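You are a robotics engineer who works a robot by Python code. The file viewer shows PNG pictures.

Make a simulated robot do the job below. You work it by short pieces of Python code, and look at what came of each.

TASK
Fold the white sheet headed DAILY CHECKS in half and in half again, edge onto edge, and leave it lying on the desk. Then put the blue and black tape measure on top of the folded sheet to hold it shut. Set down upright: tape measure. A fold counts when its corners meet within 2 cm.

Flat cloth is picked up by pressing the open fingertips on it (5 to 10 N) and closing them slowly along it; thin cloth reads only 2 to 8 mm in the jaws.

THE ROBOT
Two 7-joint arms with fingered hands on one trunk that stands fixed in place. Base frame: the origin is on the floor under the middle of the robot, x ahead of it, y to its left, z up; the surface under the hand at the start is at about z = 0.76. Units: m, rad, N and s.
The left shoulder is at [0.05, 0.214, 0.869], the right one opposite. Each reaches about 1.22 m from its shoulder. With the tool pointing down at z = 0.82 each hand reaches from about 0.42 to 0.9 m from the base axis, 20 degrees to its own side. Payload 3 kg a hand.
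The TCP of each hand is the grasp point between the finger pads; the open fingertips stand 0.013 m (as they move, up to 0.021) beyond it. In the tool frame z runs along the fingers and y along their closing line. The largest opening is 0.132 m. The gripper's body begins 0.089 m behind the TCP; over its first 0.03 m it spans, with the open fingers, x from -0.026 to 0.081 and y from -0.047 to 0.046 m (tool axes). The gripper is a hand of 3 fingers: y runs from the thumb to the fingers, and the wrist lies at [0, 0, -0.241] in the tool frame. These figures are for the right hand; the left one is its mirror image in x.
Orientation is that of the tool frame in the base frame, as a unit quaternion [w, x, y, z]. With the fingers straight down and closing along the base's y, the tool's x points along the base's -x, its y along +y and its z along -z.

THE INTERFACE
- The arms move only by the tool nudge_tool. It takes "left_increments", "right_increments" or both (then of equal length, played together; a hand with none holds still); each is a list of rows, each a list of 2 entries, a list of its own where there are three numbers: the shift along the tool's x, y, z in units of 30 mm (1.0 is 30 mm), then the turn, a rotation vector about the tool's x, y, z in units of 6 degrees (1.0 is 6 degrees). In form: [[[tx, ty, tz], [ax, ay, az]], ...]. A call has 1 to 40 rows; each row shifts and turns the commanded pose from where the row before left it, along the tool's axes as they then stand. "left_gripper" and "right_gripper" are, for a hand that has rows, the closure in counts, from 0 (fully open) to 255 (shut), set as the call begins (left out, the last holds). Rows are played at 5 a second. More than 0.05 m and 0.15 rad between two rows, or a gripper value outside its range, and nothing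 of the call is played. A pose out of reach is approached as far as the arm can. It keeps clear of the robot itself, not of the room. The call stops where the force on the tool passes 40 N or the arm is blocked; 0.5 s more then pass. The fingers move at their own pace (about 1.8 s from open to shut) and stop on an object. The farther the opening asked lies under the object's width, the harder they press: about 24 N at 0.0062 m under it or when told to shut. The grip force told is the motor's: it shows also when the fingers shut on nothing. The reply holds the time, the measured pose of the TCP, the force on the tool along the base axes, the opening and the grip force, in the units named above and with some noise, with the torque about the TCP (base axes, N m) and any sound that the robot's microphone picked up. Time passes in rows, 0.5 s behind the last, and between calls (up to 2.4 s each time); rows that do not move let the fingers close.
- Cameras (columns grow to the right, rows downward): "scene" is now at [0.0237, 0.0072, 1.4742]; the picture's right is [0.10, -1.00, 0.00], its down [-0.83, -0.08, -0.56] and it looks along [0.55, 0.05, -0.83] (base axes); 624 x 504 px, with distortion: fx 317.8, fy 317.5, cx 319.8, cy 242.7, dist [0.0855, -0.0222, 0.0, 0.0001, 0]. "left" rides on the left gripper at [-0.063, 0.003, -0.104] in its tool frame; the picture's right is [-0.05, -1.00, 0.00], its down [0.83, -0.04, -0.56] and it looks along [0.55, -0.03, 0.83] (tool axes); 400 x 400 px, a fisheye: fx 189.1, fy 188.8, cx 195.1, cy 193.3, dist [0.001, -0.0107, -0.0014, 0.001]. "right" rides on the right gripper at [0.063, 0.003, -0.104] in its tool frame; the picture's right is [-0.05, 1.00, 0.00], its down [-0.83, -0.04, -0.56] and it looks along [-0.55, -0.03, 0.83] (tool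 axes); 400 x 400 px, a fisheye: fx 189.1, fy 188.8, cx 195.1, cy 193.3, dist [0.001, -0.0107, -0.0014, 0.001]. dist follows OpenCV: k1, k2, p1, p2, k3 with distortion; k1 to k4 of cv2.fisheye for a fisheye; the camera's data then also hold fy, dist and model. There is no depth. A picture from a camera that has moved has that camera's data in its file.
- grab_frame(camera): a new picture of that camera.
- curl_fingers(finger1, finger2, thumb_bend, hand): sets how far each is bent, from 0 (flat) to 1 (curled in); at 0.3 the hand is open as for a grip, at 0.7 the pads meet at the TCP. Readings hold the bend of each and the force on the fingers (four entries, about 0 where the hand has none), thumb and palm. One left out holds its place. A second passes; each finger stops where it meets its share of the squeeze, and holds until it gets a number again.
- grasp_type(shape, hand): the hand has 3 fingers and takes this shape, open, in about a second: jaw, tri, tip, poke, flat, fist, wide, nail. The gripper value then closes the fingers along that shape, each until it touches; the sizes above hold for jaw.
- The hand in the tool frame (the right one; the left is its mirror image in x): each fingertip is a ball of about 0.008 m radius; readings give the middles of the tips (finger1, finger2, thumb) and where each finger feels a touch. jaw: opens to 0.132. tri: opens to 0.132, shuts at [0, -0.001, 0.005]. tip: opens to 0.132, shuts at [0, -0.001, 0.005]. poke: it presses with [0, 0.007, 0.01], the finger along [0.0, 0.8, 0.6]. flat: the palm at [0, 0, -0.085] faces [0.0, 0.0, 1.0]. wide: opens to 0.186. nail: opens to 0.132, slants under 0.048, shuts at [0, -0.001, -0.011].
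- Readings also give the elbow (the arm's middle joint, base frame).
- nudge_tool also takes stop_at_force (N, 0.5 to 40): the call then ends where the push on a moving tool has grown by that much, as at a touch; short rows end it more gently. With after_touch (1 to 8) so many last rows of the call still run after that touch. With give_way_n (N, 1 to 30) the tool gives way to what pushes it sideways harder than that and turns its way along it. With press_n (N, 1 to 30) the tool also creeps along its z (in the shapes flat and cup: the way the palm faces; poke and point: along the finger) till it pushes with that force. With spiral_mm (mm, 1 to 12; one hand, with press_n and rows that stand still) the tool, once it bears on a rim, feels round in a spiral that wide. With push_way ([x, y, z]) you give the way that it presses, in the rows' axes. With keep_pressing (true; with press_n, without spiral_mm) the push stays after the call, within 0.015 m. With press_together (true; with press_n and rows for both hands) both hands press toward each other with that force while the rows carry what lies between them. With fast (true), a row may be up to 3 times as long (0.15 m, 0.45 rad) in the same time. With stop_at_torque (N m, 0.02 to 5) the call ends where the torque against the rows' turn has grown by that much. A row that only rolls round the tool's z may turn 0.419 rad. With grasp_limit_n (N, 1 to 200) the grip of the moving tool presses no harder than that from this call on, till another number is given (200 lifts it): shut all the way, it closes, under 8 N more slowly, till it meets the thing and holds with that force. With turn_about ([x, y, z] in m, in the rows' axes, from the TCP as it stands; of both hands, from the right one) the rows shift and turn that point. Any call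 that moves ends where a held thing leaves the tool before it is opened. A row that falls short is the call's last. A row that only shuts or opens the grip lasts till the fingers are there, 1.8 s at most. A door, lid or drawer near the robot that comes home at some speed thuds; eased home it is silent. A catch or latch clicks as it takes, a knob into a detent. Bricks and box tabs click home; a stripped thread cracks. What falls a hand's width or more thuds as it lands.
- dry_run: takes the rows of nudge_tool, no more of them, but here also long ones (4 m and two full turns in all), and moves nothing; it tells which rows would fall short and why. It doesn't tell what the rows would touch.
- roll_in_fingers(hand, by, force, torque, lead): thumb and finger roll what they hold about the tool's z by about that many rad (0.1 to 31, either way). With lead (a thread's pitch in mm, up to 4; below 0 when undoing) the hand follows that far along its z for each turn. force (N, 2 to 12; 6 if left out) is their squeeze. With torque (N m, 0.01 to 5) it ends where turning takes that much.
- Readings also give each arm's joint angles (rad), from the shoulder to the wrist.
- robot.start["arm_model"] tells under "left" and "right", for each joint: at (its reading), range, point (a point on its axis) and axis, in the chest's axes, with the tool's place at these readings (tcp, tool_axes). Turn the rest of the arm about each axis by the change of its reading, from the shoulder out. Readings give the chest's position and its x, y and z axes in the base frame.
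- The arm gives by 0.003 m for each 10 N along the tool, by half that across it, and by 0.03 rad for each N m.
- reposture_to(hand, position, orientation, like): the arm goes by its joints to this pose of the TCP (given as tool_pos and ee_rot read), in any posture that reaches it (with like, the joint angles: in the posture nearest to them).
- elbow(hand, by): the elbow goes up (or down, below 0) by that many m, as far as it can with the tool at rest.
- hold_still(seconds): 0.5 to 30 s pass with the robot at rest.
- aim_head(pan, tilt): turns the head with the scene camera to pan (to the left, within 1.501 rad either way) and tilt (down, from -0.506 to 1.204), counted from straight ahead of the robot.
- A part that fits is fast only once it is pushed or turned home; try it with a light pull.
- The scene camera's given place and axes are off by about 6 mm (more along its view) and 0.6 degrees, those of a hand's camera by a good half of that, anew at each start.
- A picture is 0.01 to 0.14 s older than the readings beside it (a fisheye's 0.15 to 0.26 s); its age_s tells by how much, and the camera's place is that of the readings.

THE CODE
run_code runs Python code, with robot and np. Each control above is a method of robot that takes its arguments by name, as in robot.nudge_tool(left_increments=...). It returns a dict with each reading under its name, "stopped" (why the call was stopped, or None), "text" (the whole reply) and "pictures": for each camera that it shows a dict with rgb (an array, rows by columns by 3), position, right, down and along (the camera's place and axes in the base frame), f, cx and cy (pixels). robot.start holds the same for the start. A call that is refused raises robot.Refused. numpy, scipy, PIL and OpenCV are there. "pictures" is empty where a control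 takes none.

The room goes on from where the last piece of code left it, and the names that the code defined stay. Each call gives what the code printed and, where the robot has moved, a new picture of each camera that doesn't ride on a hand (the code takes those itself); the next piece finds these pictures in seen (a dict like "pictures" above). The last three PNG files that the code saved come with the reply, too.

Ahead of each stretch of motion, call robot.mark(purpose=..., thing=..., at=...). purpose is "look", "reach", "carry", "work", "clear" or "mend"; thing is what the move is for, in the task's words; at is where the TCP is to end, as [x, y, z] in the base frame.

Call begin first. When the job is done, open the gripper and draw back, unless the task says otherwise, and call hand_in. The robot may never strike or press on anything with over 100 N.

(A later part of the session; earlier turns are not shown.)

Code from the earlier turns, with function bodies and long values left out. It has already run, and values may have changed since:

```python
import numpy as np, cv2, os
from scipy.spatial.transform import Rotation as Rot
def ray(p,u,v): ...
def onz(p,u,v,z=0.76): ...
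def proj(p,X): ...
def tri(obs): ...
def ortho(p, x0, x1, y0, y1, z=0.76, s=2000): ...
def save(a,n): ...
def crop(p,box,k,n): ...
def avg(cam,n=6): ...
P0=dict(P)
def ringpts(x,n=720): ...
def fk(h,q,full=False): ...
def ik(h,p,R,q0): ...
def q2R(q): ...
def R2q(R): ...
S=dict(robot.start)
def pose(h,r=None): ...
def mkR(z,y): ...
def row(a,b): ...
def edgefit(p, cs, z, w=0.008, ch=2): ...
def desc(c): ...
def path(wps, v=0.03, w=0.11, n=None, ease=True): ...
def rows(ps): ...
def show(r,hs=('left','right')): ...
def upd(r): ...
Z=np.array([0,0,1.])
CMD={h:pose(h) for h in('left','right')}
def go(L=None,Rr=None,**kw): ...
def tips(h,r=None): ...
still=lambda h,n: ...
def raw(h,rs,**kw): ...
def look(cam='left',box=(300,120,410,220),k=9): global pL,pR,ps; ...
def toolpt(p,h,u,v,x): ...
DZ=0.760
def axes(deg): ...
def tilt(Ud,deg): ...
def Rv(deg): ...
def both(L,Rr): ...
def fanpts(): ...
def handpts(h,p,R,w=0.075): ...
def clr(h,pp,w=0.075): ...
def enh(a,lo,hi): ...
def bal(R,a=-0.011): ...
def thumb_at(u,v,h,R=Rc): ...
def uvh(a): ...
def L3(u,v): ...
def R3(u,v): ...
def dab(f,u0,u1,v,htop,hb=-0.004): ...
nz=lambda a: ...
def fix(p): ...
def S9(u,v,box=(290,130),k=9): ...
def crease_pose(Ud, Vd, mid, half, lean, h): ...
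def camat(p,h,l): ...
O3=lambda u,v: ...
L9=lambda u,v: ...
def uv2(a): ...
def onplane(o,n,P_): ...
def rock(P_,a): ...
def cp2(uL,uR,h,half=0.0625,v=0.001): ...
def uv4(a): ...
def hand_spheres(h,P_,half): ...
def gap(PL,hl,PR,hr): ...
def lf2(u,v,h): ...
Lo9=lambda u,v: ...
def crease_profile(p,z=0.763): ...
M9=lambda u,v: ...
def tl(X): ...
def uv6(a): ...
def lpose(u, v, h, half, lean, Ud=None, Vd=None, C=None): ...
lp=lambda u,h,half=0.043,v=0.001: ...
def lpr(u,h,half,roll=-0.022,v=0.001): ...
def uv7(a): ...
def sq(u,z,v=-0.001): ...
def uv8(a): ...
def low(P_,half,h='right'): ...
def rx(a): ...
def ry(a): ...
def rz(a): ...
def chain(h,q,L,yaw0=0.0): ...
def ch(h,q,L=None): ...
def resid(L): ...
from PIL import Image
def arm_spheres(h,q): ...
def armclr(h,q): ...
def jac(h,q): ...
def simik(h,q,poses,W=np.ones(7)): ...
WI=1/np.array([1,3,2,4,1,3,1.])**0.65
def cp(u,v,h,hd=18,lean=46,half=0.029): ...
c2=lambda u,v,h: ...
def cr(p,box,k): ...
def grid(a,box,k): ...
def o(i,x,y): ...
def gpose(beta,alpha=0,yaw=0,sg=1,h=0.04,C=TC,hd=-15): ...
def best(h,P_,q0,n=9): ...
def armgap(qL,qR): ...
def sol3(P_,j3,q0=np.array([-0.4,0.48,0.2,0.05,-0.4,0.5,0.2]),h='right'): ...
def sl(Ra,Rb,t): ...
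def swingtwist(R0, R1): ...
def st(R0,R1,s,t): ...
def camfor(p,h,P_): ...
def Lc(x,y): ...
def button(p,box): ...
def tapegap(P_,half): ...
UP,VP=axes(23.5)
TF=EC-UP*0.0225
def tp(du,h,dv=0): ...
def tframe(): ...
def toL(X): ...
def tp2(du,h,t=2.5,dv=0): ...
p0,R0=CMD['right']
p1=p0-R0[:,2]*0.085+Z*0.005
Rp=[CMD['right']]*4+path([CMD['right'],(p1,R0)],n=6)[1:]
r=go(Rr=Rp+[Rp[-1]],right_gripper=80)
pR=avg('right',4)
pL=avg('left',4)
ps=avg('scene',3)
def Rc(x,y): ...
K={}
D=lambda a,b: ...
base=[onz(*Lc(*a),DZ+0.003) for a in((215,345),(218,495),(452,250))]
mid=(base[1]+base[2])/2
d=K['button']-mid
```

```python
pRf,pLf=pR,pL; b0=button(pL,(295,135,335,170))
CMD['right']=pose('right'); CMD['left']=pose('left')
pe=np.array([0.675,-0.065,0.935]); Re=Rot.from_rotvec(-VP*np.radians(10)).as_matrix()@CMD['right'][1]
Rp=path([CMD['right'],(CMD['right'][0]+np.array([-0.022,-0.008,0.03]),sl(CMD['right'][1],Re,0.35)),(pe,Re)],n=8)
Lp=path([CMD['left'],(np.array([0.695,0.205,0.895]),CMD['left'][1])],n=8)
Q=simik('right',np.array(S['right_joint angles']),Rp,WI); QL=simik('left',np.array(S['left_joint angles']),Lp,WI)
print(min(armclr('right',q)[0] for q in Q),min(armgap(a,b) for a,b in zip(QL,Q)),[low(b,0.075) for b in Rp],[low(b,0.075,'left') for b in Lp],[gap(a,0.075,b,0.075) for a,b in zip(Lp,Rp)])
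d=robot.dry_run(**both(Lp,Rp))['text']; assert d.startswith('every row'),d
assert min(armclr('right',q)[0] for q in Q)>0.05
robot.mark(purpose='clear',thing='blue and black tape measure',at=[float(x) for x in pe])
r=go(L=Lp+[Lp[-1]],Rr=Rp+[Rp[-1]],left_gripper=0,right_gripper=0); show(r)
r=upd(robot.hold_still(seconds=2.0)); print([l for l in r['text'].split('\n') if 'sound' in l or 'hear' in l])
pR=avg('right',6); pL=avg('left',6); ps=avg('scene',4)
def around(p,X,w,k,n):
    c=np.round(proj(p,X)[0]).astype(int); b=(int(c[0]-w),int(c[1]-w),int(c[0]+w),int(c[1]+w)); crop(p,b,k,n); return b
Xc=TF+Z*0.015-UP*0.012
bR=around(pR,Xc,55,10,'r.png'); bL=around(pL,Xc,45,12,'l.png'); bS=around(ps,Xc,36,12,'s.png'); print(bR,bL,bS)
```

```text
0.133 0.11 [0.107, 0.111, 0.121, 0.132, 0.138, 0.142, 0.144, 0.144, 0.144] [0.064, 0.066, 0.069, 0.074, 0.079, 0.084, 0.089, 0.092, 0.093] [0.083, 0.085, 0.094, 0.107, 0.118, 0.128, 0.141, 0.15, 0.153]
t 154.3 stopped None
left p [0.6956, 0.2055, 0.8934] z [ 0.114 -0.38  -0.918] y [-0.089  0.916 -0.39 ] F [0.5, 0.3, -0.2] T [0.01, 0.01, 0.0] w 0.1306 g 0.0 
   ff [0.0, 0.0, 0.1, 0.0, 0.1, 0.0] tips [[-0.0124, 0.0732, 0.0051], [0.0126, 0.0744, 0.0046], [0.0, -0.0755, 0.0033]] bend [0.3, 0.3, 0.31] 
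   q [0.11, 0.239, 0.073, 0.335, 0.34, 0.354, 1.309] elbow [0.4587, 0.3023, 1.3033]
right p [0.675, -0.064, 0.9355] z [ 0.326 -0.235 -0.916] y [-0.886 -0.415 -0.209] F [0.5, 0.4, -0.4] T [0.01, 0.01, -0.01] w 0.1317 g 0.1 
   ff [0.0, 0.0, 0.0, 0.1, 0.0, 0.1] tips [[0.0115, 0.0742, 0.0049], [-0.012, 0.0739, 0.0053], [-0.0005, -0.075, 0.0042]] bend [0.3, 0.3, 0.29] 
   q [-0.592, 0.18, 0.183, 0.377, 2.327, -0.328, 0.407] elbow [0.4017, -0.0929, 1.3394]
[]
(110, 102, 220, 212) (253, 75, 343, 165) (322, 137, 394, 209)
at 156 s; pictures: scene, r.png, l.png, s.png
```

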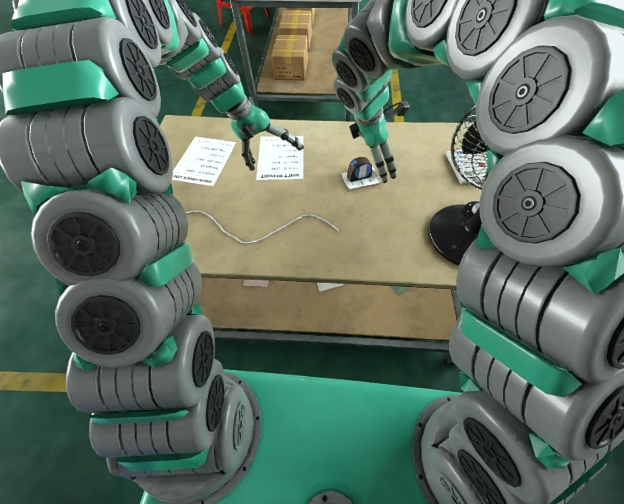

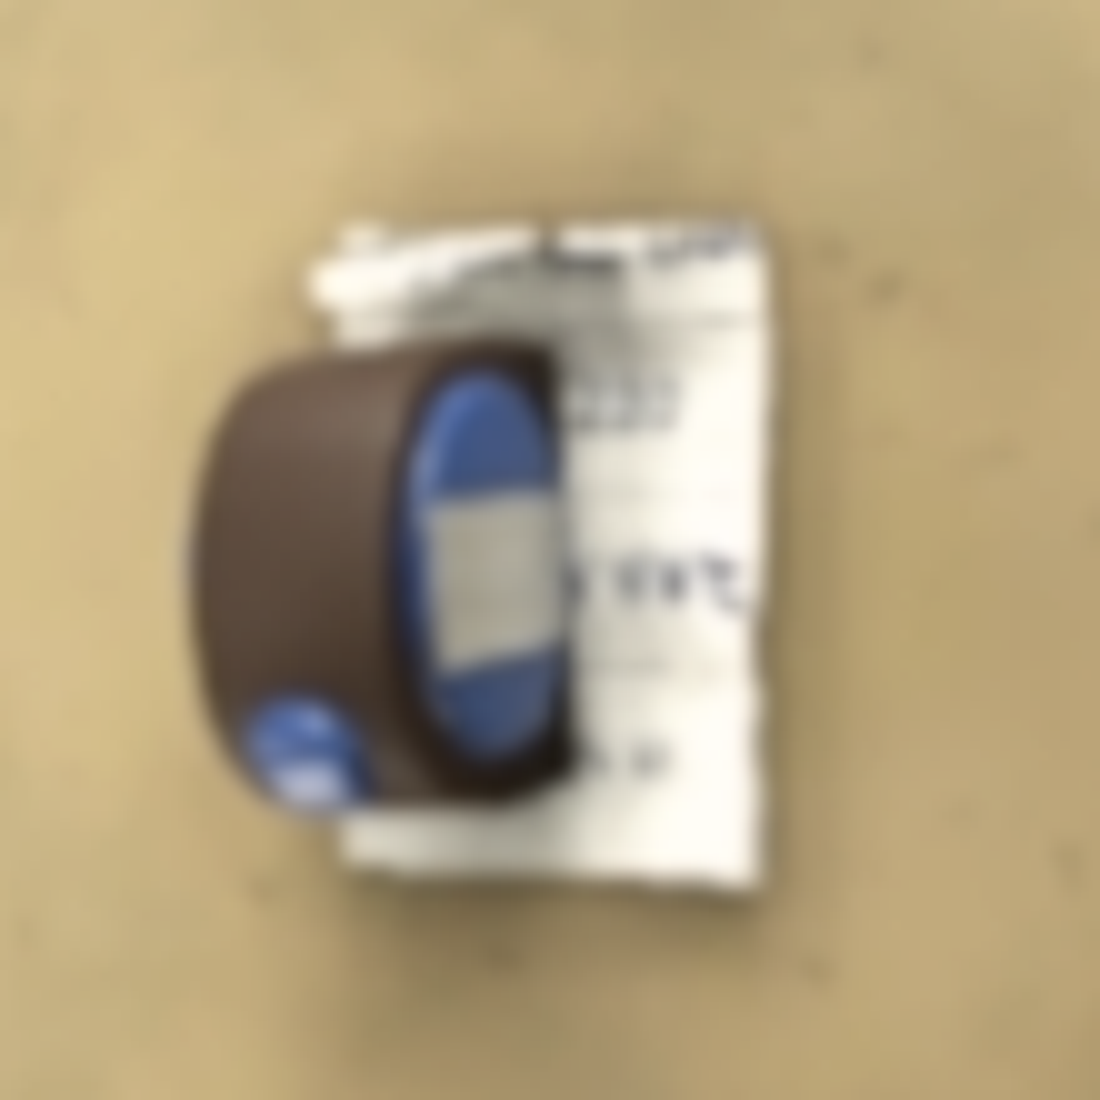

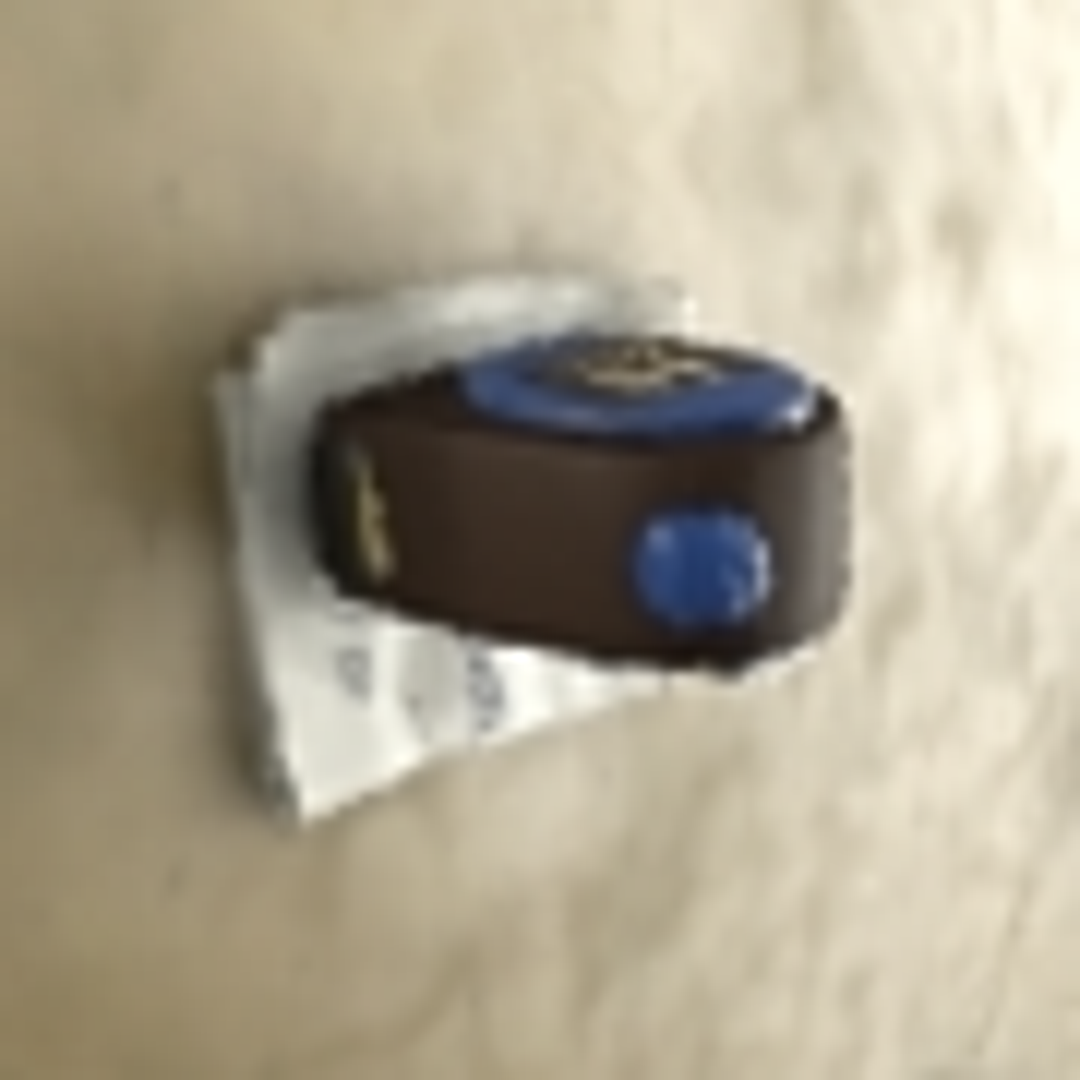

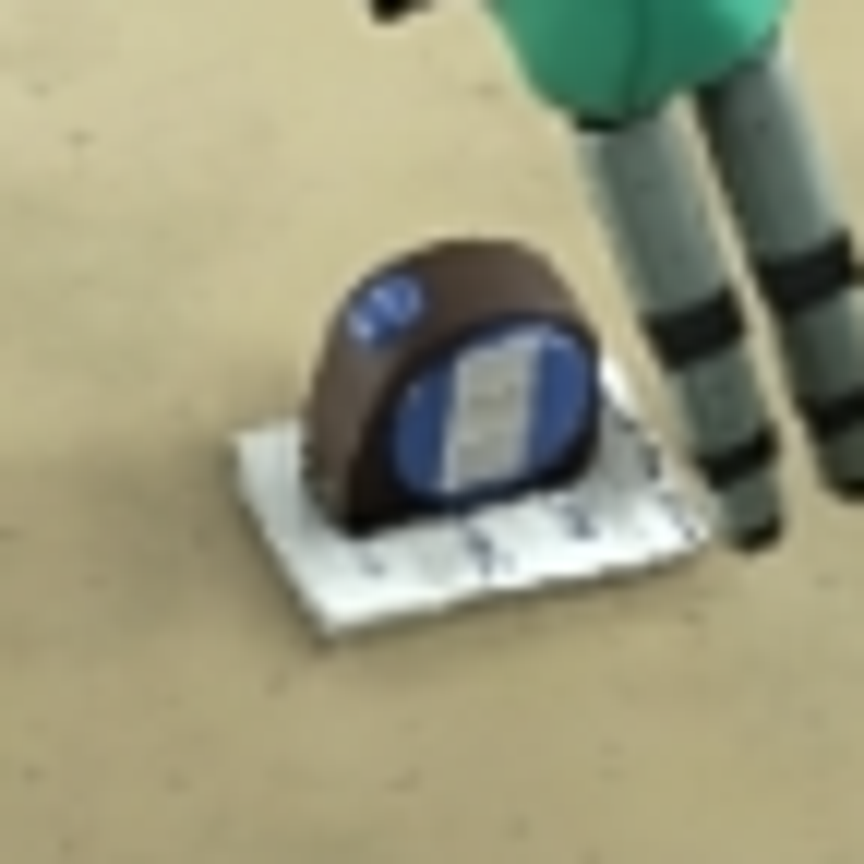

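```python
L1=lambda x,y:(pLf,260+x/10-.5,100+y/10-.5); R1=lambda x,y:(pRf,130+x/7-.5,90+y/7-.5)
L2=lambda x,y:(pL,bL[0]+x/12-.5,bL[1]+y/12-.5); R2=lambda x,y:(pR,bR[0]+x/10-.5,bR[1]+y/10-.5)
K={}
for nm,ob in(('top right',[L1(548,210),R1(305,112),L2(695,305),R2(308,268)]),('bottom right',[L1(518,196),R1(328,88),L2(660,280),R2(345,222)]),('top left',[L1(135,325),R1(303,680),L2(220,378),R2(342,862)]),('inner left',[L1(190,272),R1(290,635),L2(287,312)]),('button',[L1(552,515),R1(424,555),L2(702,568),R2(305,755)])):
    X,res=tri(ob); K[nm]=X; print(nm,uv8(X),res)
K['bottom left']=onz(*L2(212,392),DZ+0.001)
print('right pair',D('top right','bottom right'),'left top-inner',D('top left','inner left'),'top-bottom',D('top left','bottom left'),'inner-bottom',D('inner left','bottom left'))
A_=cr(P0['scene'],(150,70,624,300),2); B_=cr(ps,(150,70,624,300),2)
Image.fromarray(np.vstack([A_,B_])).save('c.png')
```

```text
top right [ 0.0595 -0.0678  0.015 ] [0.0021 0.0024 0.0047 0.004 ]
bottom right [ 0.0599 -0.0761  0.0023] [0.0025 0.001  0.0029 0.0047]
top left [0.0478 0.0344 0.0062] [0.0032 0.0033 0.0059 0.006 ]
inner left [0.0529 0.0255 0.0072] [0.0003 0.0013 0.001 ]
button [0.028  0.0009 0.0633] [0.0004 0.0005 0.0023 0.0027]
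right pair 15.2 left top-inner 10.3 top-bottom 9.4 inner-bottom 16.9
at 156 s; pictures: c.png
```

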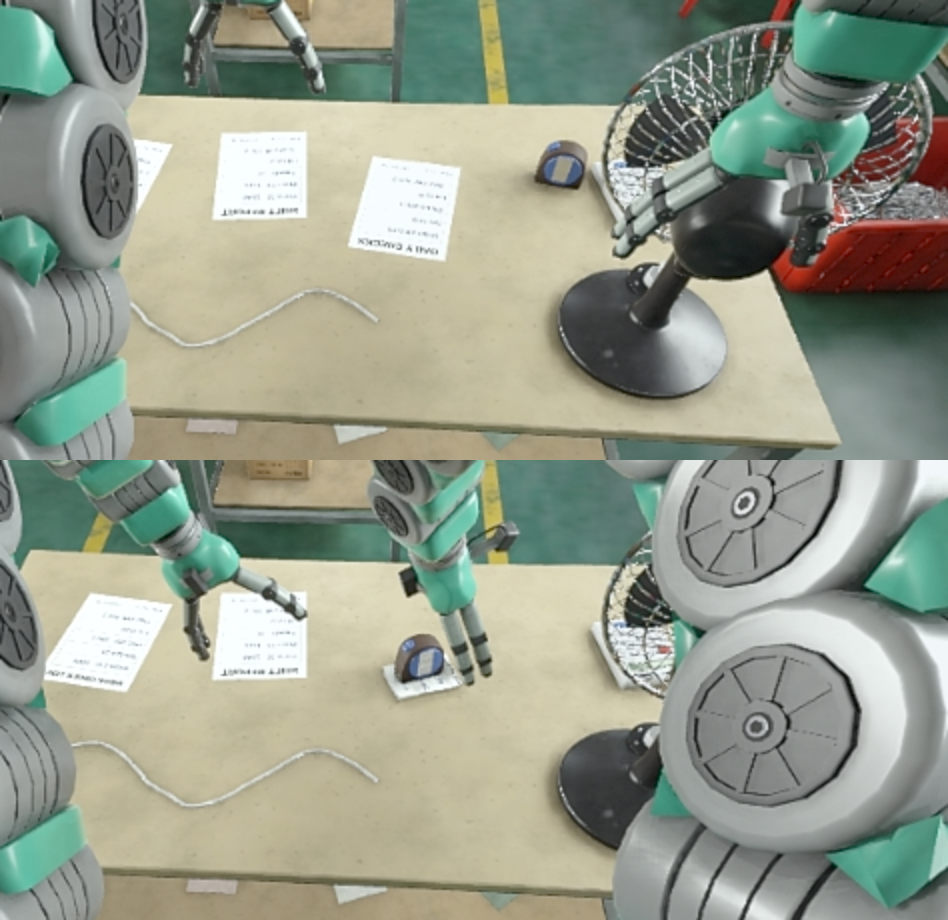

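Request:
hand_in()

```text
Handed in.
```

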